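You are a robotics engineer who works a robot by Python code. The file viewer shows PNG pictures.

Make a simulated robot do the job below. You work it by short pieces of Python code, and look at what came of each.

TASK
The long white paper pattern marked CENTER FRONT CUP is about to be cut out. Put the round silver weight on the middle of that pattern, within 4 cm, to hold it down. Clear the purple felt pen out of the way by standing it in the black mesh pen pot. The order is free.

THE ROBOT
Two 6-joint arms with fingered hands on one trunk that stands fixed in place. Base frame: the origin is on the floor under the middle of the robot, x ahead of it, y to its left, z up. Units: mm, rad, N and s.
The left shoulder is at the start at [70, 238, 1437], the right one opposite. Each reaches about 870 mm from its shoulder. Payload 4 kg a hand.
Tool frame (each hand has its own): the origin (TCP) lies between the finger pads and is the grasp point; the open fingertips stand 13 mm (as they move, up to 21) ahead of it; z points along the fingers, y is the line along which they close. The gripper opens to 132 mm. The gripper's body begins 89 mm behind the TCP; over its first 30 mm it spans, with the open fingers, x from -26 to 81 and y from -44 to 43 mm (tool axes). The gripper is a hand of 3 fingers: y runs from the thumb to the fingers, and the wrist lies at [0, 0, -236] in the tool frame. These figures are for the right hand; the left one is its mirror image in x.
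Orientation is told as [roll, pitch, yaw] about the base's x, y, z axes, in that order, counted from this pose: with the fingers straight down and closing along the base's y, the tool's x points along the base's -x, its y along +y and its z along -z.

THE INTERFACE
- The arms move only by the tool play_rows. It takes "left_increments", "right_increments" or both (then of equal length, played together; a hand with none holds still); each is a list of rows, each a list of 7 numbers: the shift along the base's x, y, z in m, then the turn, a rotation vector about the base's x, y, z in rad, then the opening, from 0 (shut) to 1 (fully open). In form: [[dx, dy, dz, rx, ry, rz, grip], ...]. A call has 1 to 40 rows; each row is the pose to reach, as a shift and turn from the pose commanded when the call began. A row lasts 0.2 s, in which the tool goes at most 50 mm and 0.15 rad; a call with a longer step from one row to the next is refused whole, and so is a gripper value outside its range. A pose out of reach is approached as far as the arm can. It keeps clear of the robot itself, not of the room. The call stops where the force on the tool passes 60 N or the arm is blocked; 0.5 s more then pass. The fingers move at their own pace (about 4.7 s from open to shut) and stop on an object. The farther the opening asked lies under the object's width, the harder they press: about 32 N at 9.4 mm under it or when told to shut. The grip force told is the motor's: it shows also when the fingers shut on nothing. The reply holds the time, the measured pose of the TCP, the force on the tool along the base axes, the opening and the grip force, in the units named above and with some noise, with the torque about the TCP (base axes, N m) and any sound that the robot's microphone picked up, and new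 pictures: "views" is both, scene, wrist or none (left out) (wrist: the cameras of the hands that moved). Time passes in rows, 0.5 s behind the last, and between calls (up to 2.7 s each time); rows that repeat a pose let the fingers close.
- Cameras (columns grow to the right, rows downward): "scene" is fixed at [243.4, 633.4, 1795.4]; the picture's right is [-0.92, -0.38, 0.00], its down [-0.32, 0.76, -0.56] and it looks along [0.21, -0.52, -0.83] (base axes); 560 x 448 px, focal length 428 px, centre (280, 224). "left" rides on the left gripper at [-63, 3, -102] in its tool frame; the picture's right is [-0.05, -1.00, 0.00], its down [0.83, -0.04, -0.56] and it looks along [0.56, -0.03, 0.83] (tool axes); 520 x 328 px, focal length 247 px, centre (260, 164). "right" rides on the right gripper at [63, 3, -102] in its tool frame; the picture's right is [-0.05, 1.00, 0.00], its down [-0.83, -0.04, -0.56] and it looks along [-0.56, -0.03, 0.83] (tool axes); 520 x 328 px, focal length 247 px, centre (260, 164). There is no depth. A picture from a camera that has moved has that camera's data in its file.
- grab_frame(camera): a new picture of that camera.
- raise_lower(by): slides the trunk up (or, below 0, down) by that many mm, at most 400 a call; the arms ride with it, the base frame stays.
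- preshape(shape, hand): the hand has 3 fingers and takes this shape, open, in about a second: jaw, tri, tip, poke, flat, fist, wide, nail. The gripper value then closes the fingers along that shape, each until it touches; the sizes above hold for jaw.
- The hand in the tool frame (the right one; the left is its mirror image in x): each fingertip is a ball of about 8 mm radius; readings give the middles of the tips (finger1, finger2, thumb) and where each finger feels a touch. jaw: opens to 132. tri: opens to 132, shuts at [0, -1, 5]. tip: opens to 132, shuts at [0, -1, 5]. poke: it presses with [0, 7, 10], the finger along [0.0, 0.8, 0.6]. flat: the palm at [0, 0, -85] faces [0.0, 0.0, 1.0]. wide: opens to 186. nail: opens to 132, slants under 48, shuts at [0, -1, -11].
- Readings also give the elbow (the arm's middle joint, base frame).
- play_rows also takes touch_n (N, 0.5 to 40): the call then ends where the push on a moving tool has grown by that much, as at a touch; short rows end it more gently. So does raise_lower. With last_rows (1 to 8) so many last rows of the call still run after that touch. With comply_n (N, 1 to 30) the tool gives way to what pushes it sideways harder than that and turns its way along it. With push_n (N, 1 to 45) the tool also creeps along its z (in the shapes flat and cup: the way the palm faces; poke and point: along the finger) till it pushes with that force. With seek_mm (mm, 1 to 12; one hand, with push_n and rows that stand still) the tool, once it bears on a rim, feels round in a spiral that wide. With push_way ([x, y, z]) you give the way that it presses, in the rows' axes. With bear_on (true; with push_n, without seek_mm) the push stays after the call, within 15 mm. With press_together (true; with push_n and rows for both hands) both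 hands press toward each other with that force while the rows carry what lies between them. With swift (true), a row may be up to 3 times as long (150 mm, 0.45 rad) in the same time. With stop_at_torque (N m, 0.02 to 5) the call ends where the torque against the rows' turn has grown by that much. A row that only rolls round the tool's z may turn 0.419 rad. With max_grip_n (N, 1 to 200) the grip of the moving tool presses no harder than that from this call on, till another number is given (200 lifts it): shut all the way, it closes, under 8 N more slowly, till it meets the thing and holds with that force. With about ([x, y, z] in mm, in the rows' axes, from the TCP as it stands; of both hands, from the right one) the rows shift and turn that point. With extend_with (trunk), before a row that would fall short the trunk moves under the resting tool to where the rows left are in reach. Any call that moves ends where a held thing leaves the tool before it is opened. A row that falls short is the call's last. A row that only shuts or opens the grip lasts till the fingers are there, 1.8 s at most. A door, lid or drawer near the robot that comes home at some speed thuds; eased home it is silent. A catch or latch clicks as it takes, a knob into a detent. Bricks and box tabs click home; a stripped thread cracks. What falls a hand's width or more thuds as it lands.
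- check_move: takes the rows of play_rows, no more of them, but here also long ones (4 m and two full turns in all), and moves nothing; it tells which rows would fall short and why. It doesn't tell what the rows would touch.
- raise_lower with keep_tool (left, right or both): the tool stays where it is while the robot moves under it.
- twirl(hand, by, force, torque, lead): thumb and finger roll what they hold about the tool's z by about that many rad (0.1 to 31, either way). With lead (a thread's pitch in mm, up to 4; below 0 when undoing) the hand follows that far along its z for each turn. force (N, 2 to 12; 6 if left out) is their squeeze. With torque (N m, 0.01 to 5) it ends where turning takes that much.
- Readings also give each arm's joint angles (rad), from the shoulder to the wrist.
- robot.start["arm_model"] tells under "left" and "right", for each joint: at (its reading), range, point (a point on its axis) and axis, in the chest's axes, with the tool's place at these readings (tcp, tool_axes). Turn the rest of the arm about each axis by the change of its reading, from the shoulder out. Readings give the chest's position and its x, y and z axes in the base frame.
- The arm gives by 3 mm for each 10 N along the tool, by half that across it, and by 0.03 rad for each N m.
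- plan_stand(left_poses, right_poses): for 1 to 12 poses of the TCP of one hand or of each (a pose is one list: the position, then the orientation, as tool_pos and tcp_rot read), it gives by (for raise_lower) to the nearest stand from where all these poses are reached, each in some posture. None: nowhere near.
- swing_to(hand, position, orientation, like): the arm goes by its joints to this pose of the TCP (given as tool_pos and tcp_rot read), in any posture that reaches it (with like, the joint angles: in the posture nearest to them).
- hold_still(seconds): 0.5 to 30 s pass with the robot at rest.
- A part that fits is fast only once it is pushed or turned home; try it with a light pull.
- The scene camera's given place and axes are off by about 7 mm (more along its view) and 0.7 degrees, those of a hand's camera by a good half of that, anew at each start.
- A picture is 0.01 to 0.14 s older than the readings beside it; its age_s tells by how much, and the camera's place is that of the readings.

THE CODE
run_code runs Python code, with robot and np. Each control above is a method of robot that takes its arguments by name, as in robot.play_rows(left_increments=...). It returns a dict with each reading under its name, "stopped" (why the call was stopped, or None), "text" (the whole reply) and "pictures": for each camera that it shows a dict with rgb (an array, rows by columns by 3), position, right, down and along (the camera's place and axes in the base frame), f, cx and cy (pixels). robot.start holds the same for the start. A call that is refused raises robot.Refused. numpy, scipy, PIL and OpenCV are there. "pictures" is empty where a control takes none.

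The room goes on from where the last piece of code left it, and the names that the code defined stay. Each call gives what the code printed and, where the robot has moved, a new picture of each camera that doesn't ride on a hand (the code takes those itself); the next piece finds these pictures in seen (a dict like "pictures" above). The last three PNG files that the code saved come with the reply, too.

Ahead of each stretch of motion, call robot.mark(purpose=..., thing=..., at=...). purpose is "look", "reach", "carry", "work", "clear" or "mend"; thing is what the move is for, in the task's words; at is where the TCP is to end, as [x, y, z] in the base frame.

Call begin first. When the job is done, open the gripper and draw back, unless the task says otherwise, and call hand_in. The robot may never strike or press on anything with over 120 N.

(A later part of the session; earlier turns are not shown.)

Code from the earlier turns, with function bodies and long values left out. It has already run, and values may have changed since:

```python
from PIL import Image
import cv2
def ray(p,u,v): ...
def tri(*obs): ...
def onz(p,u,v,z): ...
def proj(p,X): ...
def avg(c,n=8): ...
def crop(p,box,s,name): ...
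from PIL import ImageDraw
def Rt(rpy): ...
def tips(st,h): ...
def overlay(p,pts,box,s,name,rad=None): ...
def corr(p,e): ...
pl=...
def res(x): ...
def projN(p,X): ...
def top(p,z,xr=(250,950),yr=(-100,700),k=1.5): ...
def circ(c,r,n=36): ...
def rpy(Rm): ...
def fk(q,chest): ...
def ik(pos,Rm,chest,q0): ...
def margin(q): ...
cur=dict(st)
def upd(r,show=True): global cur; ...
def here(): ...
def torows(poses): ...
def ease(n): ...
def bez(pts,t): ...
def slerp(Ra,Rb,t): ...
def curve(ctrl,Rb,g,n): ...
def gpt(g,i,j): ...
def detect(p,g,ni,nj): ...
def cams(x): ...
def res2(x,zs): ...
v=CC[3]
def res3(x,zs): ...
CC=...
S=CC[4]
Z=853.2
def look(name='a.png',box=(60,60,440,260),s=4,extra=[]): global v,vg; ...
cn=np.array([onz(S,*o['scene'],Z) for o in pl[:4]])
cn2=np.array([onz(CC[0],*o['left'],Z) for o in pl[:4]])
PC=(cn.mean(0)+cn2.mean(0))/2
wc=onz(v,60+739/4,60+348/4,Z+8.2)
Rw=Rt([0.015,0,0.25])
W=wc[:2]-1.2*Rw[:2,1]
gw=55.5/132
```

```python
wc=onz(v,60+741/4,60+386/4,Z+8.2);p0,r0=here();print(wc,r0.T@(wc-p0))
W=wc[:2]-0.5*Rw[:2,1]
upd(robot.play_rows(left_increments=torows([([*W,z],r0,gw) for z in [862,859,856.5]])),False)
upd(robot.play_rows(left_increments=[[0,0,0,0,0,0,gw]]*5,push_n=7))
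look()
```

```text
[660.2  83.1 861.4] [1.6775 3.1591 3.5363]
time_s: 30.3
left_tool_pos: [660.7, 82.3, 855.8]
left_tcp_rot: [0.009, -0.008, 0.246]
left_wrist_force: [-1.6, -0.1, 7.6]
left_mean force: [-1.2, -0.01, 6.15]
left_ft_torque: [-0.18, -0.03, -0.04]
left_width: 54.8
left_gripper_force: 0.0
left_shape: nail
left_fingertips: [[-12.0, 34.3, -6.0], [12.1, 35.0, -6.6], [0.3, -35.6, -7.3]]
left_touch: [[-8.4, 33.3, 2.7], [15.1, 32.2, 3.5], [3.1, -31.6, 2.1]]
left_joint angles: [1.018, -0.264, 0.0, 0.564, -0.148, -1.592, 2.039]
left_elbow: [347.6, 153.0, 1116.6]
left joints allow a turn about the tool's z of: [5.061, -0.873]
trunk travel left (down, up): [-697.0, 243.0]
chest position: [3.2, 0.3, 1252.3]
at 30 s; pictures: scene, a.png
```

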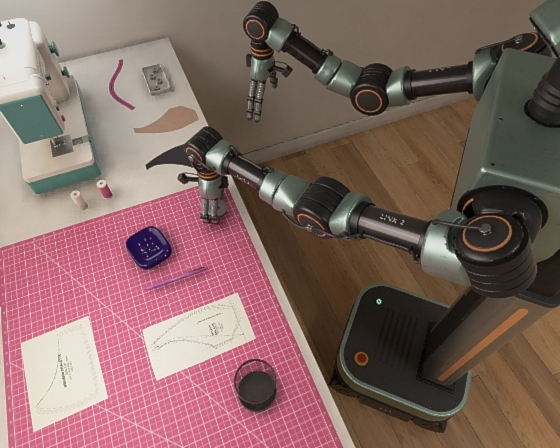

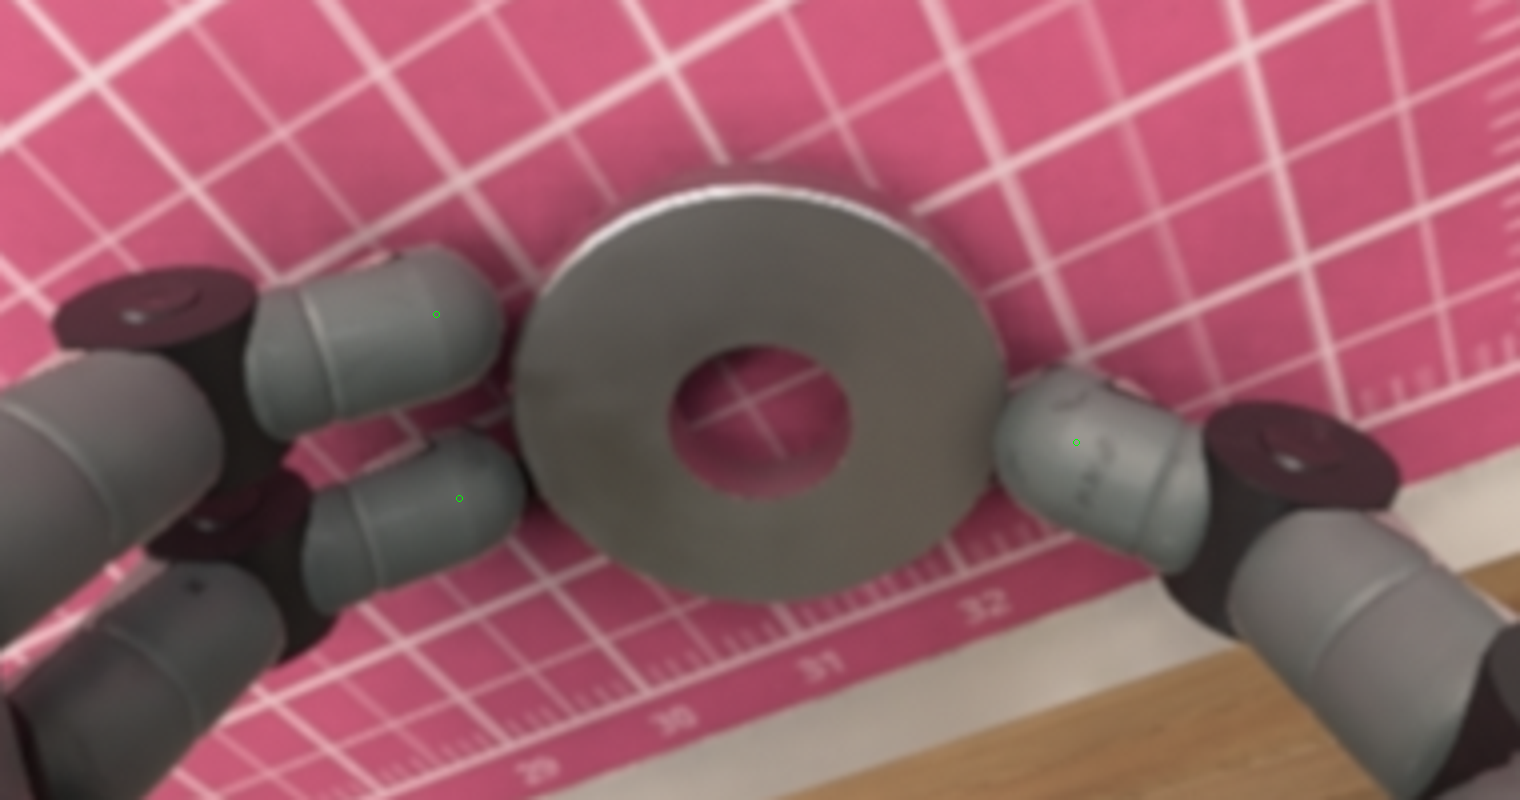

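```python
gw=47/132
upd(robot.play_rows(left_increments=[[0,0,-.001,-.008,-.002,0,gw]]*4,push_n=8,max_grip_n=8))
look()
```

```text
time_s: 31.6
left_tool_pos: [659.6, 83.4, 851.6]
left_tcp_rot: [0.009, 0.0, 0.246]
left_wrist_force: [0.0, -0.5, 4.0]
left_mean force: [-0.12, -0.12, 5.84]
left_ft_torque: [0.12, 0.02, 0.01]
left_width: 50.4
left_gripper_force: 7.9
left_shape: nail
left_fingertips: [[-12.3, 32.5, -8.6], [12.2, 32.4, -9.0], [0.3, -31.6, -10.5]]
left_touch: [[-10.2, 27.8, -3.7], [10.4, 26.9, -4.6], [2.1, -25.7, -9.4]]
left_joint angles: [1.028, -0.26, 0.0, 0.534, -0.143, -1.58, 2.04]
left_elbow: [353.6, 157.4, 1118.1]
left joints allow a turn about the tool's z of: [5.061, -0.873]
trunk travel left (down, up): [-697.0, 243.0]
chest position: [3.6, -0.1, 1251.9]
at 32 s; pictures: scene, a.png
```

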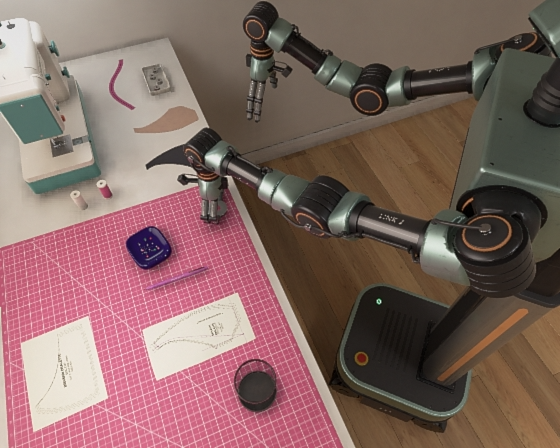

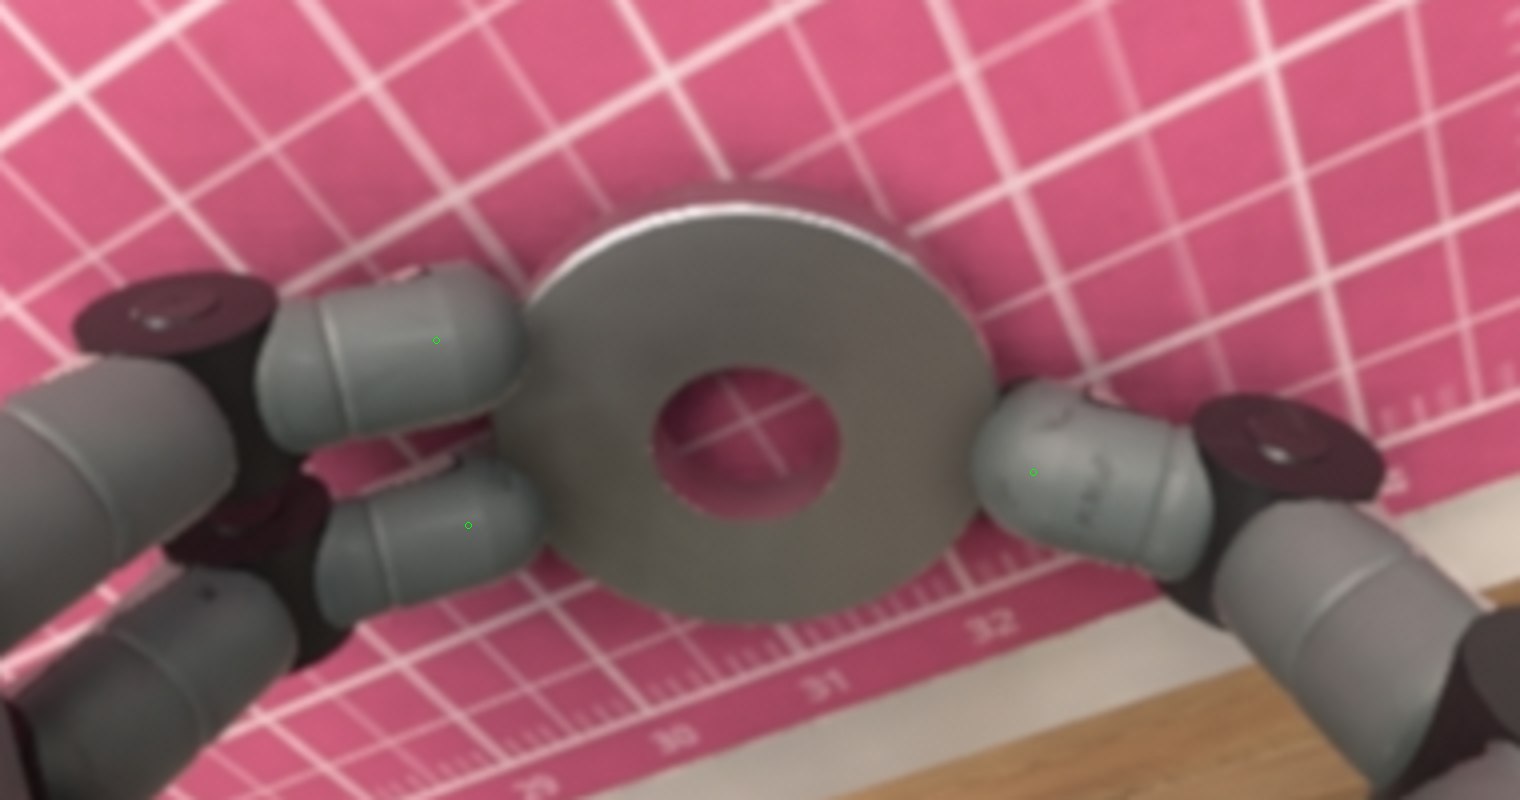

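```python
gw=43/132
robot.mark(purpose='carry',thing='round silver weight',at=[float(PC[0]),float(PC[1]),853])
upd(robot.play_rows(left_increments=[[0,0,z/1000,0,0,0,gw] for z in [2,6,12,19,25,28]]))
look()
```

```text
time_s: 32.9
left_tool_pos: [660.3, 83.4, 874.1]
left_tcp_rot: [0.006, 0.004, 0.246]
left_wrist_force: [0.0, -0.4, -0.4]
left_ft_torque: [0.0, 0.0, 0.02]
left_width: 41.7
left_gripper_force: 0.1
left_shape: nail
left_fingertips: [[-12.1, 29.7, -10.9], [12.1, 29.8, -11.0], [-0.3, -29.8, -11.8]]
left_joint angles: [1.011, -0.267, 0.0, 0.641, -0.147, -1.669, 2.03]
left_elbow: [351.4, 149.6, 1113.3]
left joints allow a turn about the tool's z of: [4.887, -0.873]
trunk travel left (down, up): [-698.0, 242.0]
chest position: [5.0, -0.5, 1253.5]
stopped in row 6 (left hand): the held thing left the tool; the commanded pose is now the measured one
at 33 s; pictures: scene, a.png
```

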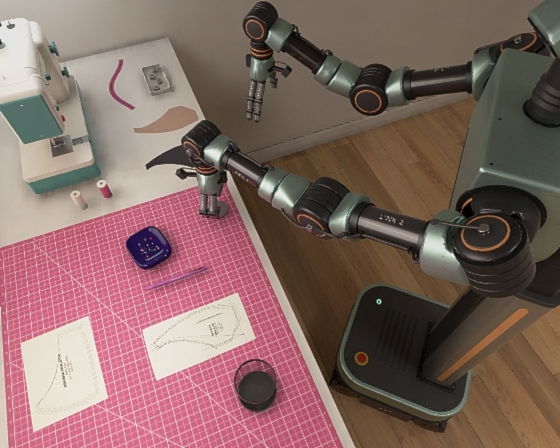

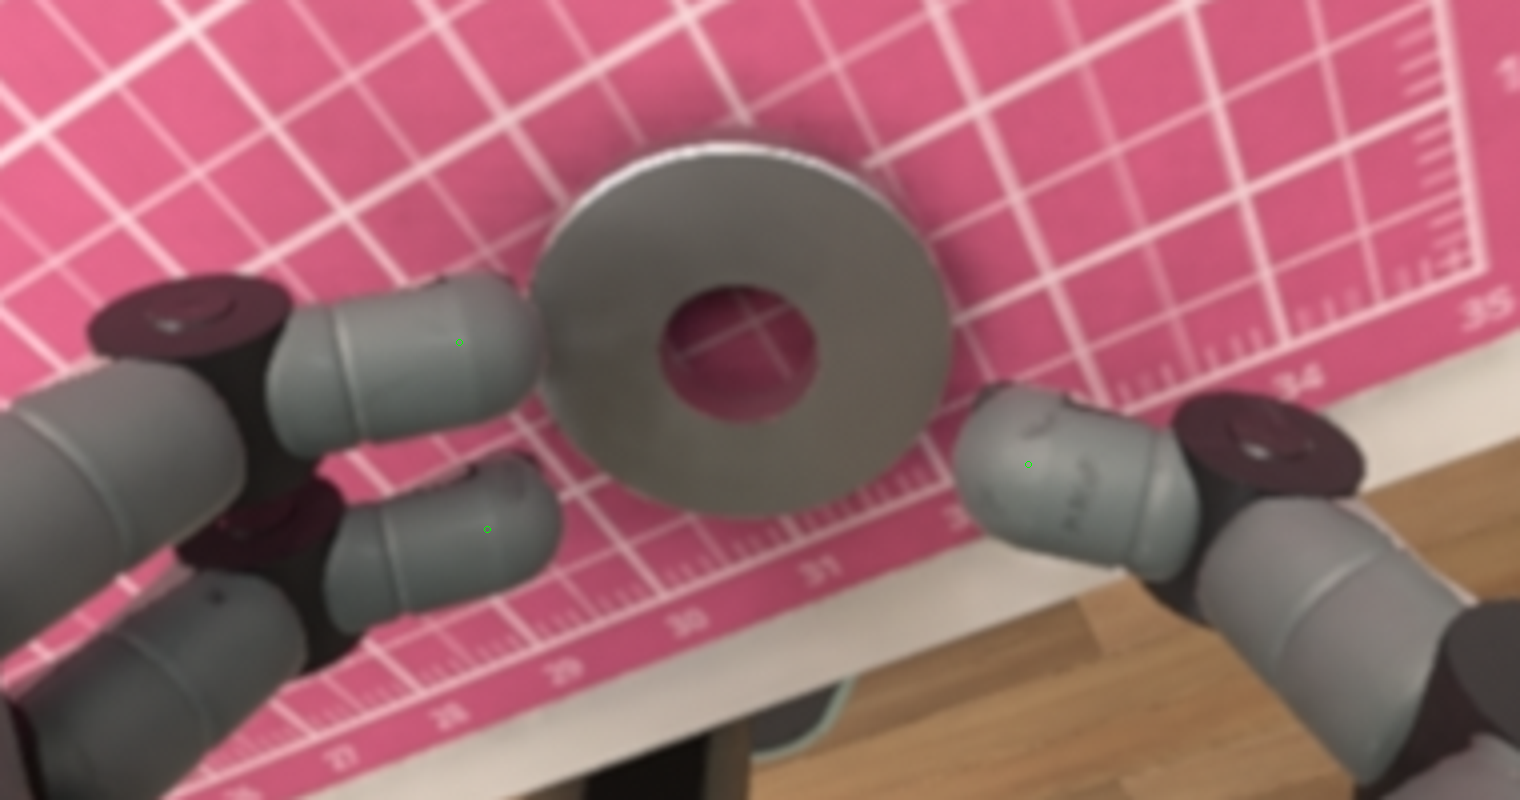

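```python
wc=onz(v,60+739/4,60+354/4,Z+8.2);p0,r0=here();print(wc,r0.T@(wc-p0))
Rw=Rt([0.022,0,0.25]);W=wc[:2]-0.8*Rw[:2,1];gw=55.5/132
robot.mark(purpose='mend',thing='round silver weight',at=[float(W[0]),float(W[1]),852])
upd(robot.play_rows(left_increments=torows([([*W,z],Rw,gw) for z in [872,869,866,862,859,856]])),False)
upd(robot.play_rows(left_increments=[[0,0,0,0,0,0,gw]]*3,push_n=10))
upd(robot.play_rows(left_increments=[[0,0,-.001,0,0,0,47/132]]*4,push_n=13,max_grip_n=8))
look()
```

```text
[658.1  85.5 861.4] [ 1.5715  2.4963 12.7216]
time_s: 35.3
left_tool_pos: [658.2, 82.5, 854.8]
left_tcp_rot: [0.013, -0.006, 0.244]
left_wrist_force: [-0.9, 0.0, 9.6]
left_mean force: [-0.98, -0.83, 5.87]
left_ft_torque: [-0.21, -0.03, -0.07]
left_width: 55.0
left_gripper_force: 0.0
left_shape: nail
left_fingertips: [[-12.6, 36.1, -6.7], [11.7, 35.8, -5.5], [-1.1, -36.2, -8.2]]
left_touch: [-, [13.7, 32.9, 3.8], [2.3, -34.0, 2.1]]
left_joint angles: [1.009, -0.265, 0.0, 0.581, -0.155, -1.604, 2.037]
left_elbow: [348.8, 153.8, 1113.3]
left joints allow a turn about the tool's z of: [5.061, -0.873]
trunk travel left (down, up): [-698.0, 242.0]
chest position: [2.5, -0.8, 1252.3]
time_s: 36.6
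left_tool_pos: [658.5, 83.8, 851.8]
left_tcp_rot: [0.024, -0.008, 0.249]
left_wrist_force: [-1.3, -0.7, 10.0]
left_mean force: [-1.26, -0.48, 10.11]
left_ft_torque: [0.06, 0.05, 0.01]
left_width: 50.7
left_gripper_force: 8.0
left_shape: nail
left_fingertips: [[-12.6, 30.8, -9.0], [11.8, 32.4, -8.4], [-0.6, -32.1, -12.0]]
left_touch: [[-9.3, 26.9, -3.4], [11.8, 27.5, -3.6], [1.5, -25.4, -4.8]]
left_joint angles: [1.021, -0.265, 0.0, 0.545, -0.161, -1.585, 2.044]
left_elbow: [348.2, 153.8, 1117.1]
left joints allow a turn about the tool's z of: [5.061, -0.873]
trunk travel left (down, up): [-698.0, 242.0]
chest position: [2.2, -0.7, 1252.2]
at 37 s; pictures: scene, a.png
```

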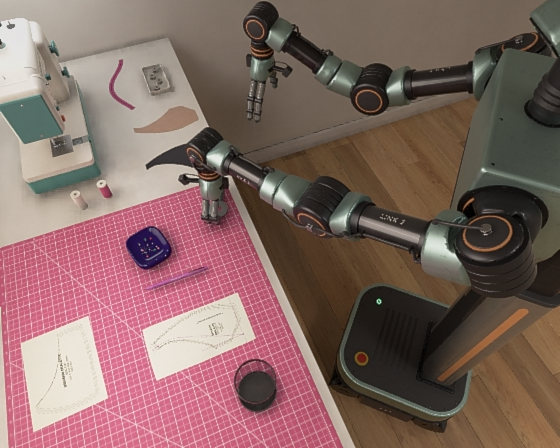

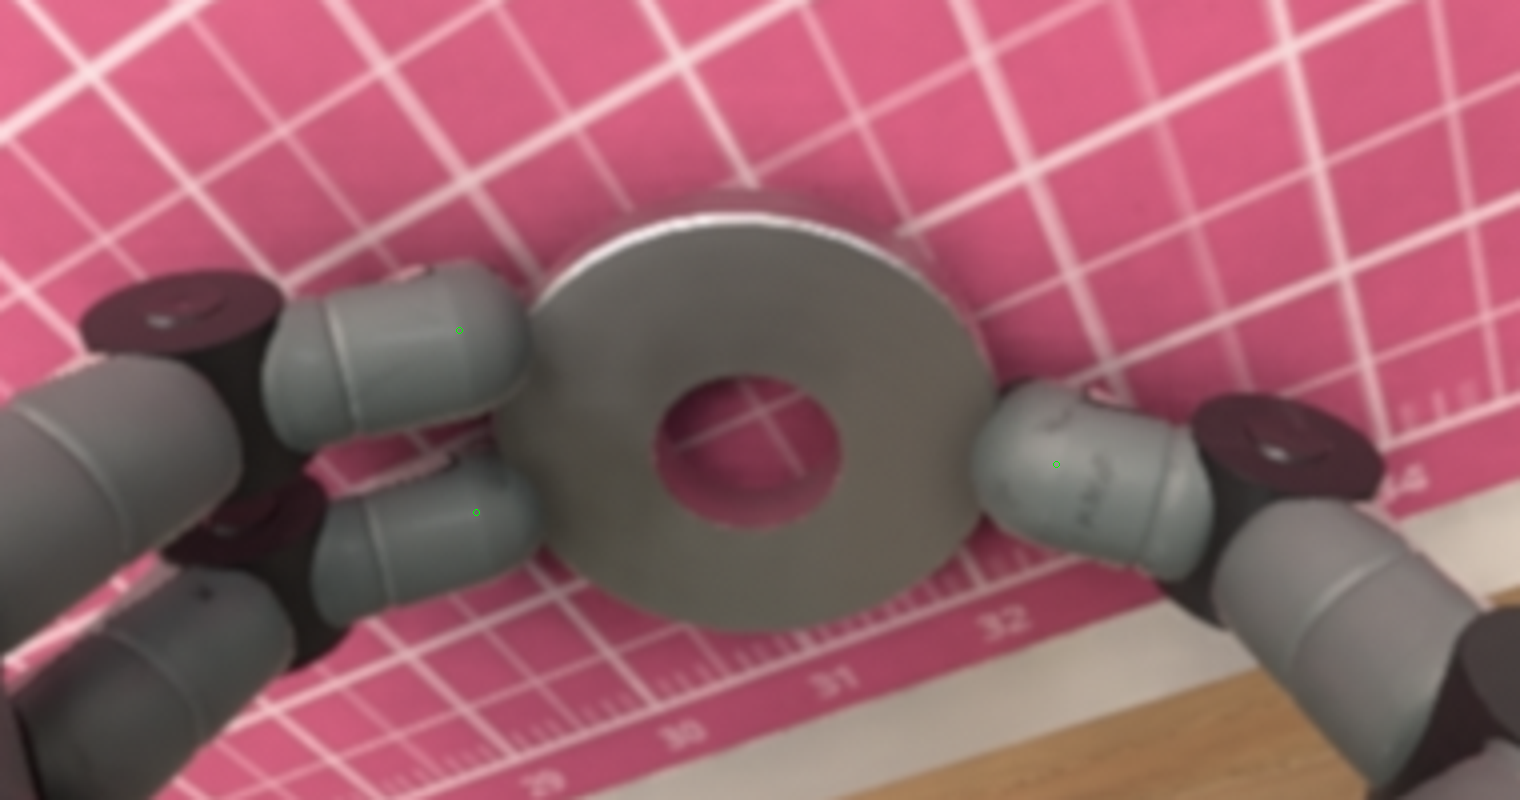

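```python
gw=36/132
upd(robot.play_rows(left_increments=[[0,0,0,0,0,0,gw]]*3,push_n=13,max_grip_n=20))
look()
```

```text
time_s: 37.5
left_tool_pos: [658.8, 84.2, 850.3]
left_tcp_rot: [0.019, -0.005, 0.246]
left_wrist_force: [-3.0, 0.2, 10.8]
left_mean force: [-1.51, 0.2, 10.77]
left_ft_torque: [-0.18, -0.05, -0.08]
left_width: 43.5
left_gripper_force: 19.9
left_shape: nail
left_fingertips: [[-12.4, 31.4, -11.3], [12.1, 31.5, -11.0], [0.1, -31.8, -12.6]]
left_touch: [[-8.1, 26.3, -7.1], [11.0, 27.2, -8.5], [2.7, -27.3, -4.6]]
left_joint angles: [1.025, -0.264, 0.0, 0.531, -0.155, -1.574, 2.042]
left_elbow: [350.5, 155.3, 1119.6]
left joints allow a turn about the tool's z of: [5.061, -0.873]
trunk travel left (down, up): [-698.0, 242.0]
chest position: [2.2, -0.6, 1252.2]
at 37 s; pictures: scene, a.png
```

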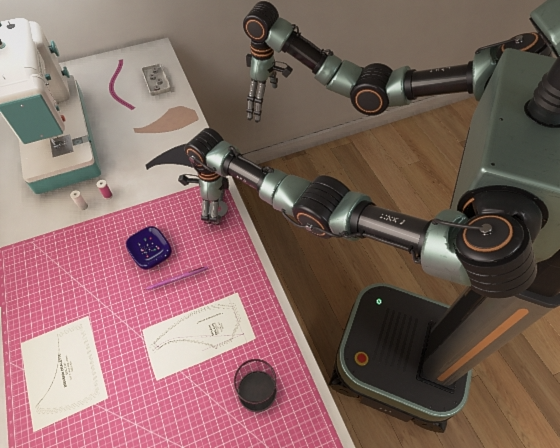

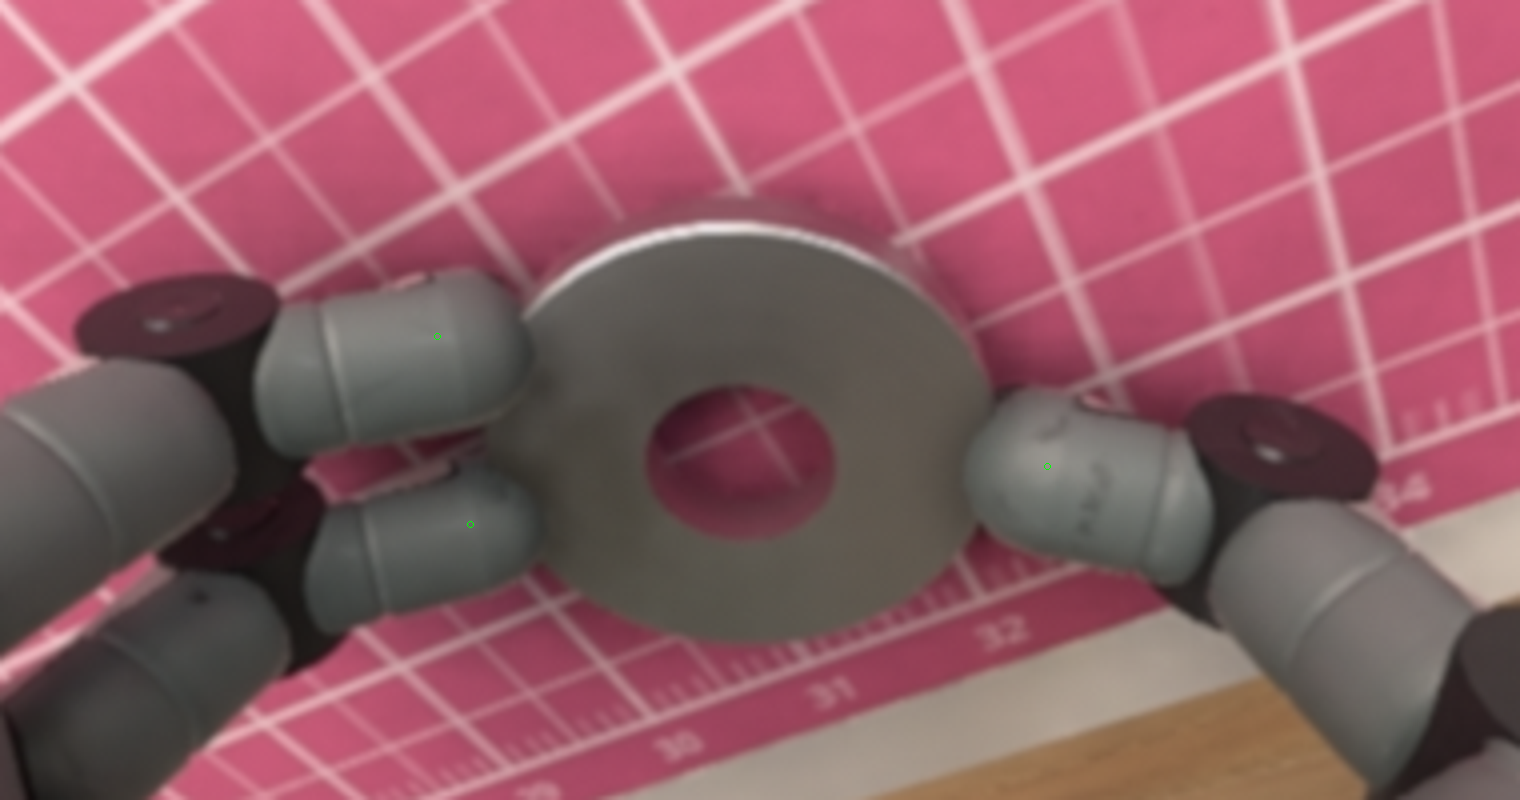

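```python
robot.mark(purpose='carry',thing='round silver weight',at=[float(PC[0]),float(PC[1]),851])
upd(robot.play_rows(left_increments=[[0,0,z/1000,0,0,0,gw] for z in [2,4,6,8,10]]))
look()
```

```text
time_s: 39.4
left_tool_pos: [657.9, 84.6, 853.4]
left_tcp_rot: [0.024, -0.003, 0.246]
left_wrist_force: [0.0, -0.7, -1.6]
left_ft_torque: [0.02, 0.05, 0.01]
left_width: 42.6
left_gripper_force: 20.1
left_shape: nail
left_fingertips: [[-12.2, 29.7, -10.9], [12.1, 31.5, -11.0], [0.1, -31.8, -12.6]]
left_touch: [[-8.1, 26.4, -7.7], [9.9, 25.5, -11.7], [4.5, -26.6, -5.6]]
left_joint angles: [1.005, -0.267, 0.0, 0.581, -0.164, -1.607, 2.039]
left_elbow: [344.7, 152.9, 1112.0]
left joints allow a turn about the tool's z of: [5.061, -0.873]
trunk travel left (down, up): [-698.0, 242.0]
chest position: [5.5, -0.4, 1252.6]
at 39 s; pictures: scene, a.png
```

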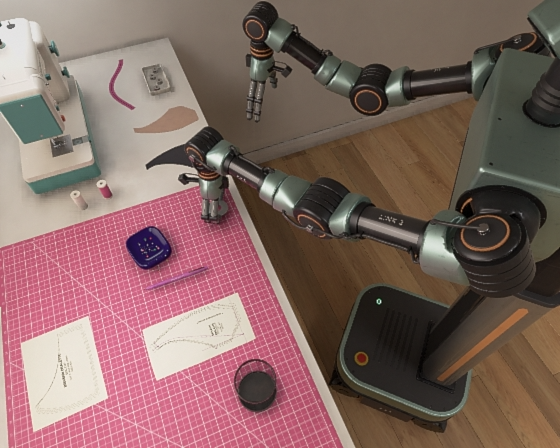

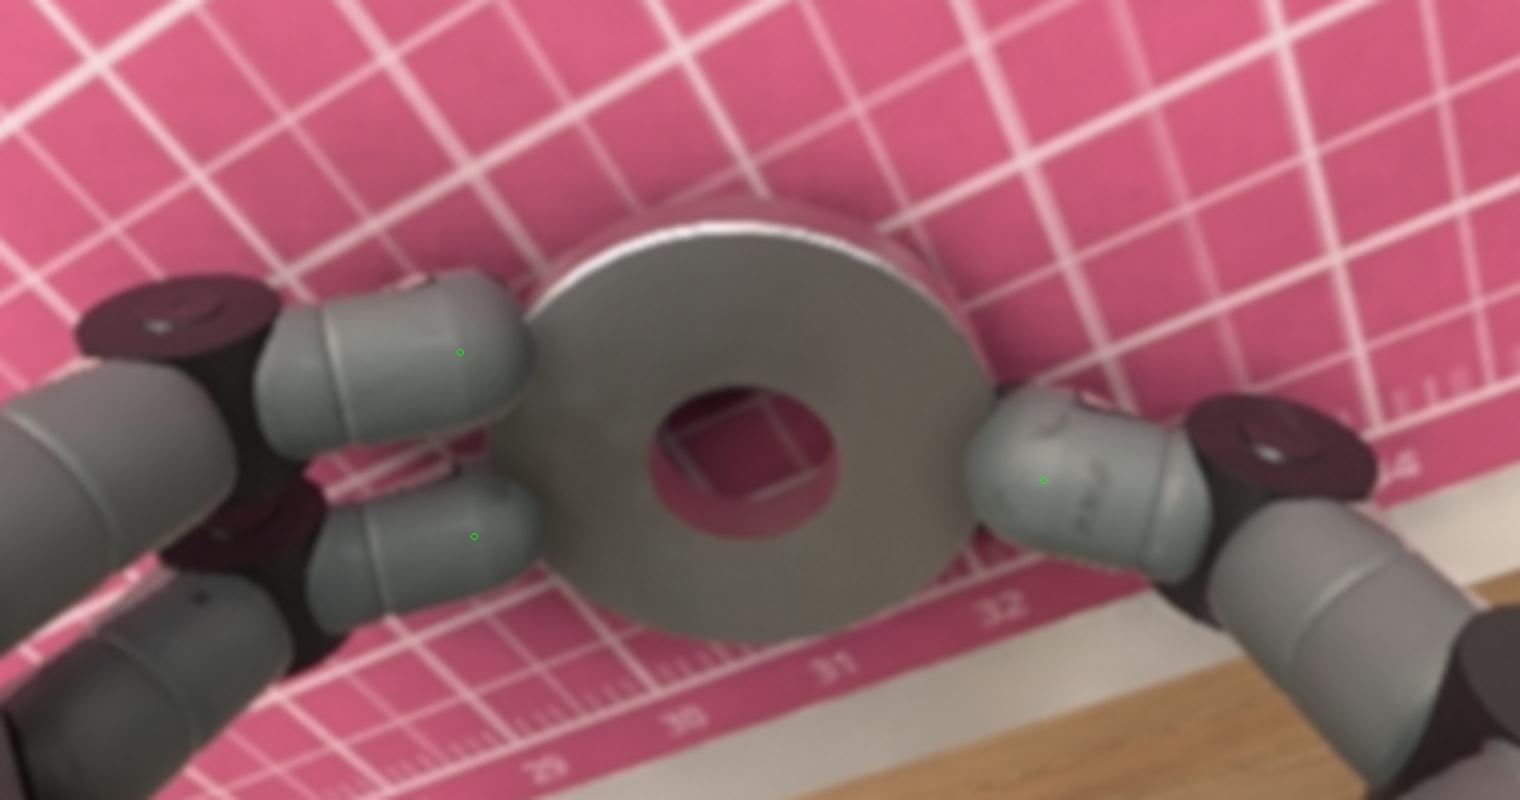

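```python
Rp=Rt([0.02,0,0.72])
ps=curve([[655,88,900],[520,190,888],[528,345,884]],Rp,gw,16)
rows=torows(ps);ck=robot.check_move(left_increments=rows);print(ck['text'])
print(robot.check_move(left_increments=torows(ps+[([539,408,870],Rp,gw),([539,408,850],Rp,gw)]))['text'])
if 'every row is in reach' in ck['text']:
    upd(robot.play_rows(left_increments=rows))
    look()
    Image.fromarray(top(v,Z,(470,560),(340,430),10)).rotate(-45,Image.BICUBIC).save('b.png')
```

```text
left hand would fall short: row 9, 10, 11, 12, 13, 14, 15, 16 (row 9: joint 5 at its end (1 is at the shoulder); short by 23.0 mm and 0.035 rad; the last pose is in reach with the trunk moved by 50.0 mm; with extend_with the robot looks for a place from which the rows are in reach)
left fingertips at the last pose, as now bent (base frame): [[517.0, 375.0, 896.0], [498.0, 360.0, 896.0], [549.0, 321.0, 896.0]]
left hand would fall short: row 9, 10, 11, 12, 13, 14, 15, 16, 17 (row 9: joint 5 at its end (1 is at the shoulder); short by 23.0 mm and 0.035 rad; another posture of the arm reaches the last pose; with extend_with the robot looks for a place from which the rows are in reach)
left fingertips at the last pose, as now bent (base frame): [[528.0, 438.0, 862.0], [509.0, 423.0, 862.0], [560.0, 384.0, 862.0]]
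at 39 s; pictures: scene
```

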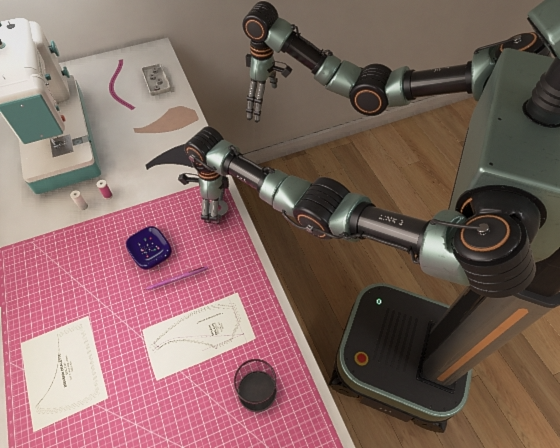

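```python
def sim(ps,dz=0,every=1):
    q=cur['left_joint angles'];ch=np.array(cur['chest position'])+[0,0,dz];off=here()[0]-fk(q,np.array(cur['chest position']))[0]
    for k,(p,Rm,g) in enumerate(ps):
        q,e=ik(np.array(p)-off,Rm,ch,q)
        if k%every==0 or k==len(ps)-1: print(k,np.round(p),q.round(2),f'e={e:.1f} m={margin(q):.2f}',fk(q,ch)[2][3].round())
ps=curve([[656,90,900],[600,290,886],[545,402,866]],Rp,gw,16)
sim(ps+[([539,408,850],Rp,gw)])
print(robot.check_move(left_increments=torows(ps+[([539,408,858],Rp,gw),([539,408,850],Rp,gw)]))['text'])
```

```text
0 [658.  85. 855.] [ 1.01 -0.27  0.    0.58 -0.16 -1.61  2.04] e=0.0 m=0.13 [ 348.  153. 1114.]
1 [657.  86. 859.] [ 1.   -0.27  0.    0.61 -0.17 -1.63  2.05] e=0.0 m=0.14 [ 347.  153. 1112.]
2 [656.  91. 865.] [ 0.98 -0.26  0.    0.66 -0.17 -1.67  2.07] e=0.0 m=0.14 [ 344.  154. 1107.]
3 [653. 100. 871.] [ 0.95 -0.25  0.    0.74 -0.17 -1.71  2.08] e=0.0 m=0.15 [ 341.  157. 1098.]
4 [649. 116. 877.] [ 0.91 -0.23  0.    0.83 -0.16 -1.77  2.08] e=0.0 m=0.17 [ 336.  164. 1086.]
5 [642. 139. 881.] [ 0.87 -0.2   0.    0.94 -0.15 -1.83  2.08] e=0.0 m=0.18 [ 329.  175. 1073.]
6 [632. 169. 884.] [ 0.82 -0.15  0.    1.05 -0.13 -1.88  2.08] e=0.0 m=0.13 [ 322.  190. 1058.]
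7 [621. 203. 885.] [ 0.77 -0.08  0.    1.15 -0.08 -1.93  2.08] e=0.0 m=0.08 [ 314.  211. 1044.]
8 [609. 241. 884.] [ 0.72 -0.    0.    1.24 -0.02 -1.97  2.09] e=0.0 m=0.04 [ 304.  236. 1032.]
9 [596. 278. 881.] [ 0.68  0.08  0.    1.3   0.05 -1.99  2.11] e=0.0 m=0.02 [ 294.  264. 1023.]
10 [583. 313. 878.] [ 0.64  0.17  0.    1.35  0.13 -2.    2.13] e=0.0 m=0.01 [ 282.  292. 1017.]
11 [571. 344. 875.] [ 0.6   0.25  0.    1.38  0.21 -2.    2.16] e=0.0 m=0.01 [ 270.  317. 1014.]
12 [560. 369. 871.] [ 0.57  0.32  0.    1.4   0.27 -1.99  2.18] e=0.0 m=0.02 [ 259.  338. 1013.]
13 [552. 387. 869.] [ 0.55  0.37  0.    1.41  0.32 -1.97  2.2 ] e=0.0 m=0.03 [ 251.  354. 1013.]
14 [547. 398. 867.] [ 0.53  0.4   0.    1.41  0.36 -1.97  2.21] e=0.0 m=0.04 [ 245.  363. 1014.]
15 [545. 402. 866.] [ 0.52  0.41  0.    1.41  0.37 -1.96  2.22] e=0.0 m=0.04 [ 243.  366. 1014.]
16 [539 408 850] [ 0.49  0.43  0.    1.41  0.38 -1.92  2.21] e=0.0 m=0.08 [ 234.  370. 1010.]
every row is in reach
left fingertips at the last pose, as now bent (base frame): [[528.0, 438.0, 862.0], [509.0, 423.0, 862.0], [560.0, 384.0, 862.0]]
at 39 s; pictures: scene
```

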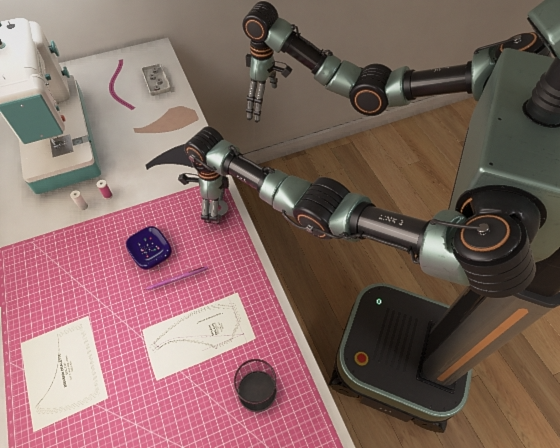

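```python
ps=curve([[656,90,902],[600,300,886],[PC[0],PC[1],861]],Rp,gw,18)
upd(robot.play_rows(left_increments=torows(ps)))
look(box=(0,0,520,328),s=3,extra=[PC])
```

```text
time_s: 43.9
left_tool_pos: [539.5, 408.5, 861.0]
left_tcp_rot: [0.018, 0.004, 0.719]
left_wrist_force: [0.4, 0.3, -1.4]
left_ft_torque: [0.01, -0.01, 0.05]
left_width: 42.2
left_gripper_force: 19.9
left_shape: nail
left_fingertips: [[-11.9, 30.6, -10.2], [12.2, 31.5, -10.0], [0.1, -31.8, -12.6]]
left_touch: [[-8.3, 25.0, -8.4], [9.9, 25.7, -9.2], [3.9, -24.8, -6.1]]
left_joint angles: [0.501, 0.436, 0.0, 1.428, 0.394, -1.95, 2.222]
left_elbow: [238.0, 372.1, 1010.3]
left joints allow a turn about the tool's z of: [5.236, -0.698]
trunk travel left (down, up): [-698.0, 242.0]
chest position: [3.8, 0.7, 1253.1]
at 44 s; pictures: scene, a.png
```

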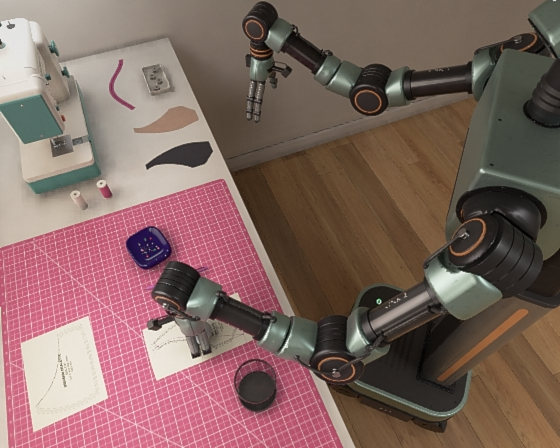

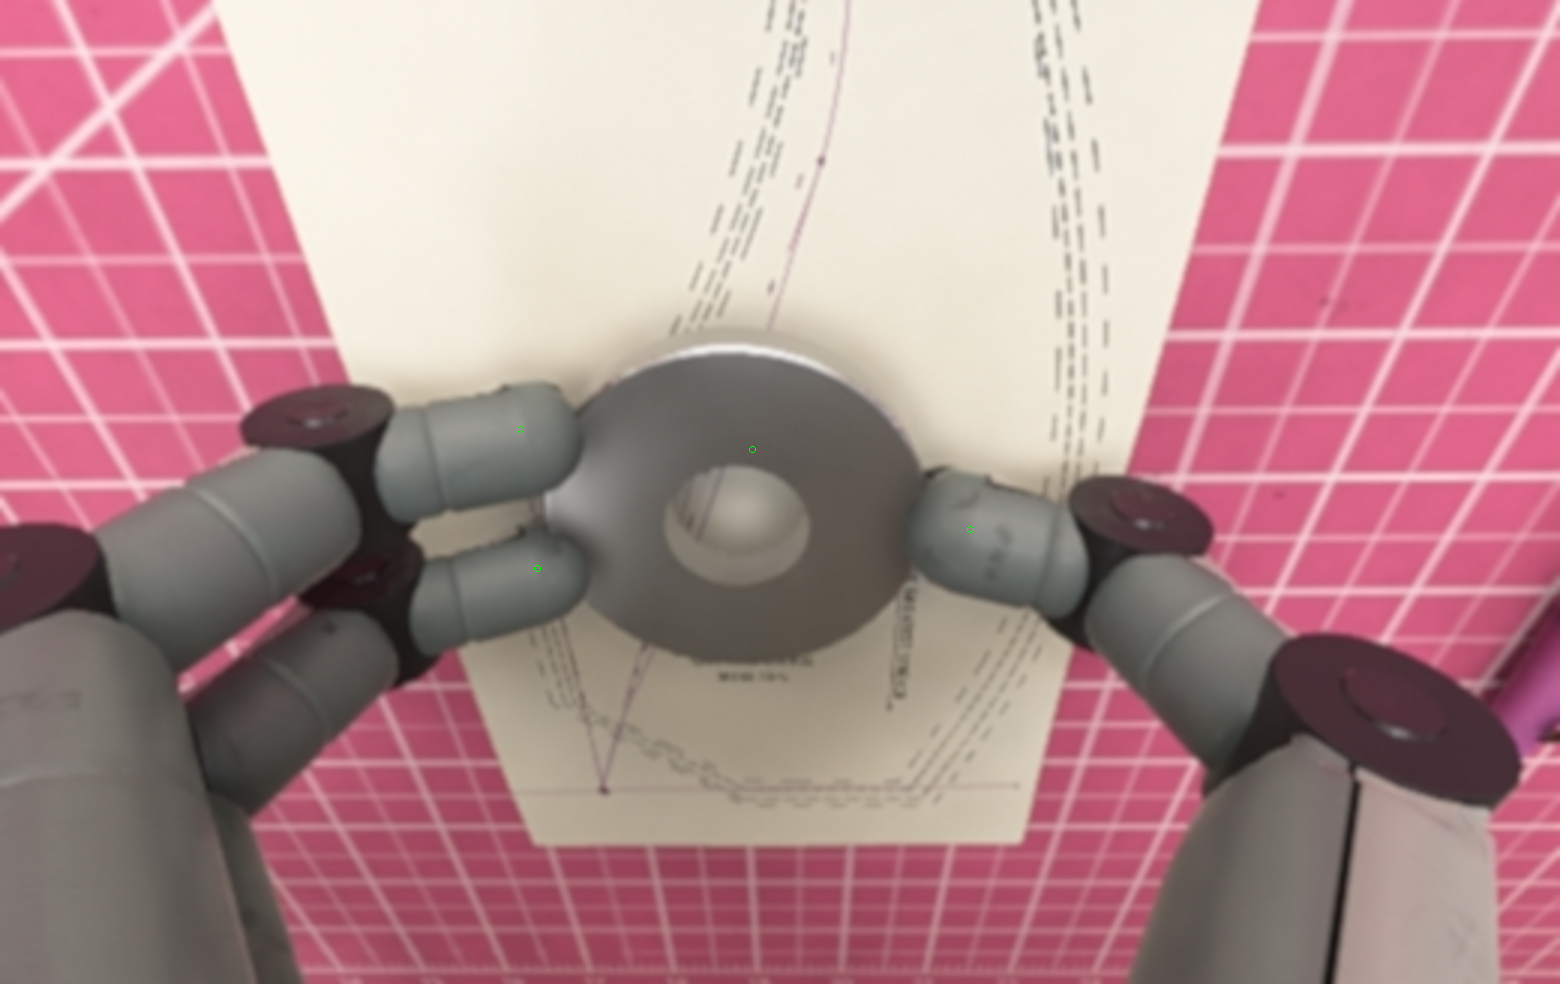

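```python
r=upd(robot.play_rows(left_increments=[[0,0,-z/1000,0,0,0,gw] for z in [3,6,8,9,10,11,12,13,14]],touch_n=2))
if r['stopped'] and 'force' in r['stopped']:
    robot.mark(purpose='clear',thing='round silver weight',at=[float(PC[0]),float(PC[1]),874])
    upd(robot.play_rows(left_increments=[[0,0,z/1000,0,0,0,g/132] for g,z in [(46,.3),(51,1),(57,3),(57,6),(57,13),(57,22)]]))
look(box=(0,0,520,328),s=3,extra=[PC+[0,0,8]])
```

```text
time_s: 46.1
left_tool_pos: [539.0, 408.3, 850.8]
left_tcp_rot: [0.018, 0.002, 0.719]
left_wrist_force: [0.1, 0.1, -0.7]
left_ft_torque: [-0.01, -0.02, -0.04]
left_width: 41.8
left_gripper_force: 19.8
left_shape: nail
left_fingertips: [[-11.9, 30.6, -10.2], [12.9, 30.2, -11.1], [-0.3, -32.6, -10.8]]
left_touch: [[-7.6, 25.2, -7.4], [10.3, 26.5, -10.9], [4.4, -25.7, -6.6]]
left_joint angles: [0.492, 0.429, 0.0, 1.408, 0.386, -1.923, 2.217]
left_elbow: [235.5, 372.1, 1007.7]
left joints allow a turn about the tool's z of: [5.236, -0.698]
trunk travel left (down, up): [-698.0, 242.0]
chest position: [3.6, 0.6, 1253.1]
stopped in row 8 (left hand): the force on the tool changed by as much as was asked; the commanded pose now lies on the row's line, as far along as the tool got
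time_s: 48.0
left_tool_pos: [539.1, 407.1, 873.1]
left_tcp_rot: [0.018, 0.003, 0.723]
left_wrist_force: [0.5, 0.2, 1.3]
left_ft_torque: [0.07, 0.01, -0.01]
left_width: 56.9
left_gripper_force: 0.1
left_shape: nail
left_fingertips: [[-11.2, 36.1, -4.6], [12.5, 37.1, -5.0], [-0.5, -37.8, -6.4]]
left_joint angles: [0.511, 0.442, 0.0, 1.447, 0.401, -1.977, 2.229]
left_elbow: [237.7, 374.0, 1015.7]
left joints allow a turn about the tool's z of: [5.236, -0.698]
trunk travel left (down, up): [-698.0, 242.0]
chest position: [3.5, 0.5, 1253.1]
at 48 s; pictures: scene, a.png
```

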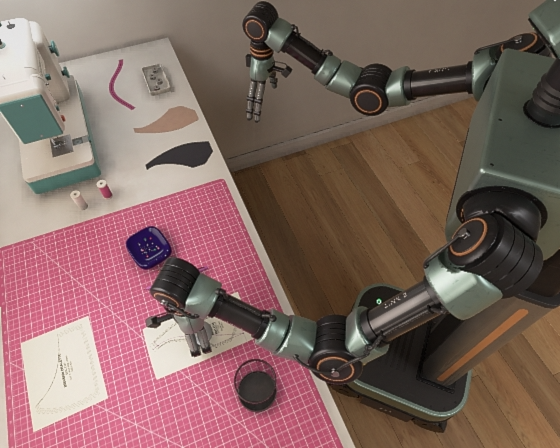

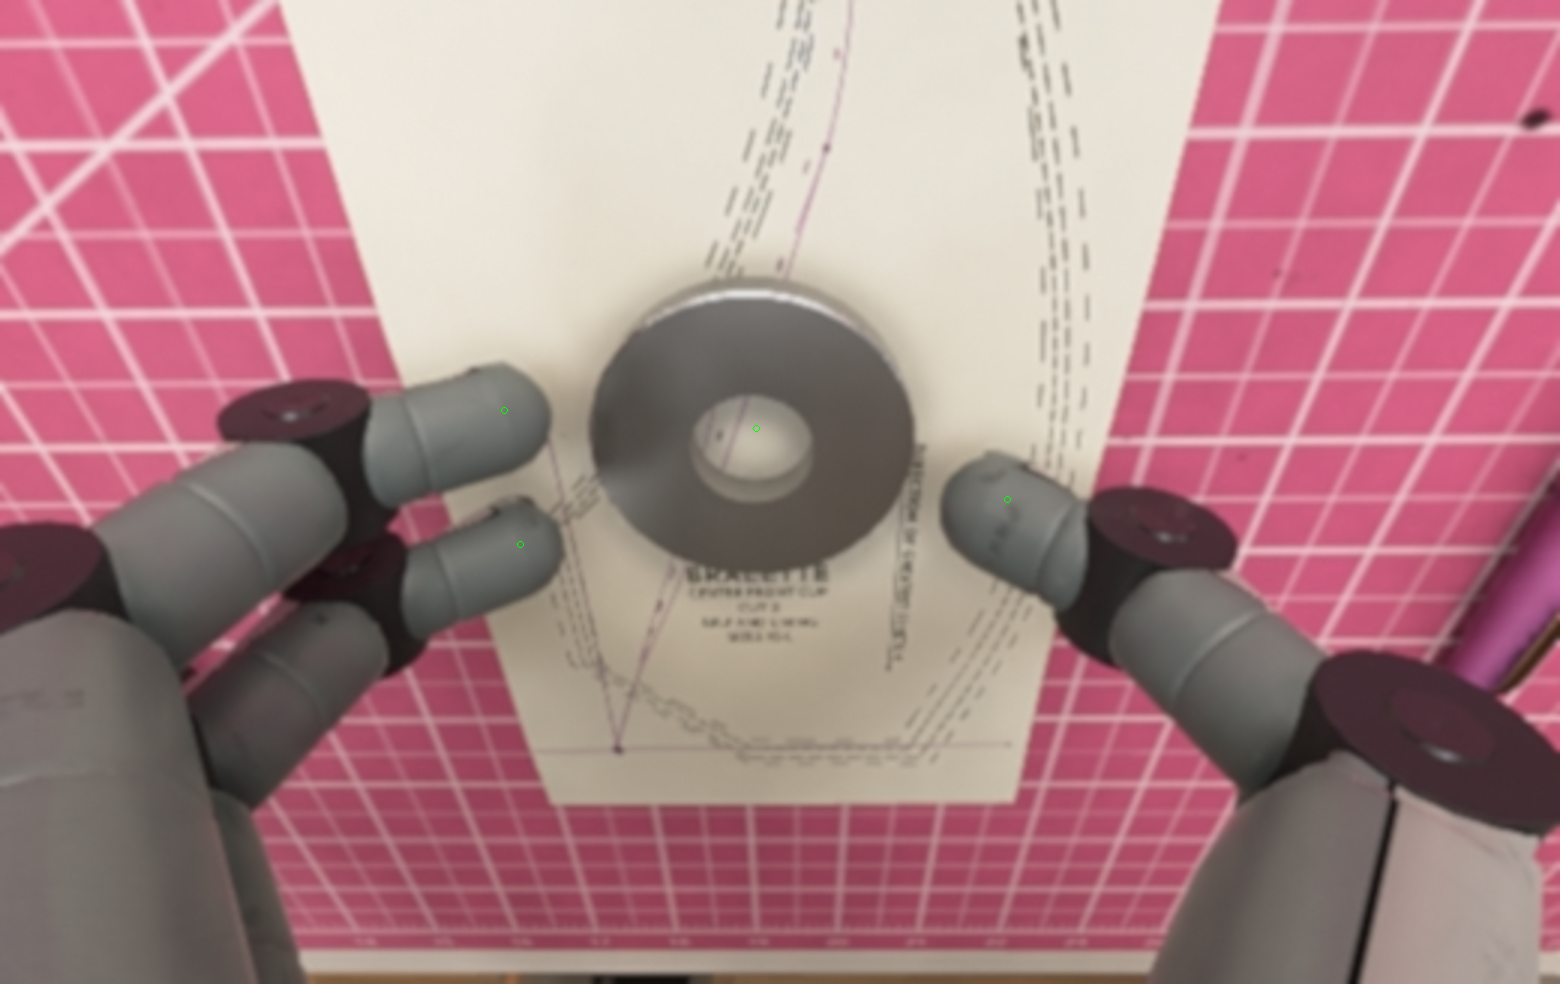

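```python
print('weight',onz(v,752/3,448/3,Z+8.5))
V0=CC[1]
A_=onz(V0,722/3,396/3,Z+5.5);B_=onz(V0,316/3,6/3,Z+5.5);print(A_,B_,onz(S,130+97/7,240+349/7,Z+5),onz(S,130+546/7,240+195/7,Z+5))
u=(B_-A_)/np.linalg.norm(B_-A_);n_=np.array([-u[1],u[0],0]);print(np.linalg.norm(B_-A_),np.arctan2(u[1],u[0]))
def pentop(p,z,k=6):
    ss=np.arange(-20,190,1/k);tt=np.arange(50,-130,-1/k)
    X=A_+ss[None,:,None]*u+tt[:,None,None]*n_;X[...,2]=z
    uv=(projN(p,X)-.5).astype(np.float32);im=Image.fromarray(cv2.remap(p['rgb'],uv[...,0],uv[...,1],cv2.INTER_CUBIC));d=ImageDraw.Draw(im)
    for s_ in range(0,181,20):
        for t_ in range(-120,41,20):
            a,b=(s_+20)*k,(50-t_)*k;d.ellipse([a-2,b-2,a+2,b+2],fill=(0,255,0))
            if t_==40 or s_==0:d.text((a+3,b+3),f'{s_},{t_}',fill=(0,0,0))
    return im
pentop(V0,Z+5.5).save('a.png');pentop(S,Z+12).save('b.png')
p0,r0=here()
def onx(p,uu,vv,xx):
    o,d=ray(p,uu,vv);o=r0.T@(o-p0);d=r0.T@d;return (o+d*(xx-o[0])/d[0]).round(1)
print('thumb DIP',onx(v,1163/3,528/3,-12),onx(v,1237/3,540/3,-12),'PIP',onx(v,1440/3,725/3,-14),'f DIP',onx(v,295/3,410/3,-23),onx(v,218/3,418/3,-23),'PIP',onx(v,-10/3,570/3,-25))
print('dish corner',tri((V0,698/3,60/3),(CC[0],722/3,35/3),(S,130+110/7,240+195/7)))
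print('pot top',tri((S,130+876/7,240+990/7),(CC[0],60+297/5,20+1028/5)))
print('pot floor',tri((S,130+891/7,240+1056/7),(CC[0],60+386/5,20+865/5)))
```

```text
weight [536.2 406.2 861.7]
[596.9 249.2 858.7] [709.9 361.3 858.7] [712.7 363.5 858.2] [598.  252.4 858.2]
159.17100866677953 0.7813999616901636
thumb DIP [-12.  -47.8 -28.5] [-12.  -55.8 -30.4] PIP [-14.  -57.4 -58.3] f DIP [-23.   49.  -28.2] [-23.   55.5 -30.6] PIP [-25.   54.5 -57.1]
dish corner (array([715.5, 275.5, 857.1]), [22.5, 20.9, 43.4])
pot top (array([365.6, 471. , 944.1]), [1.3, 1.3])
pot floor (array([367.4, 471.3, 857.5]), [0.7, 0.7])
at 48 s; pictures: a.png, b.png
```

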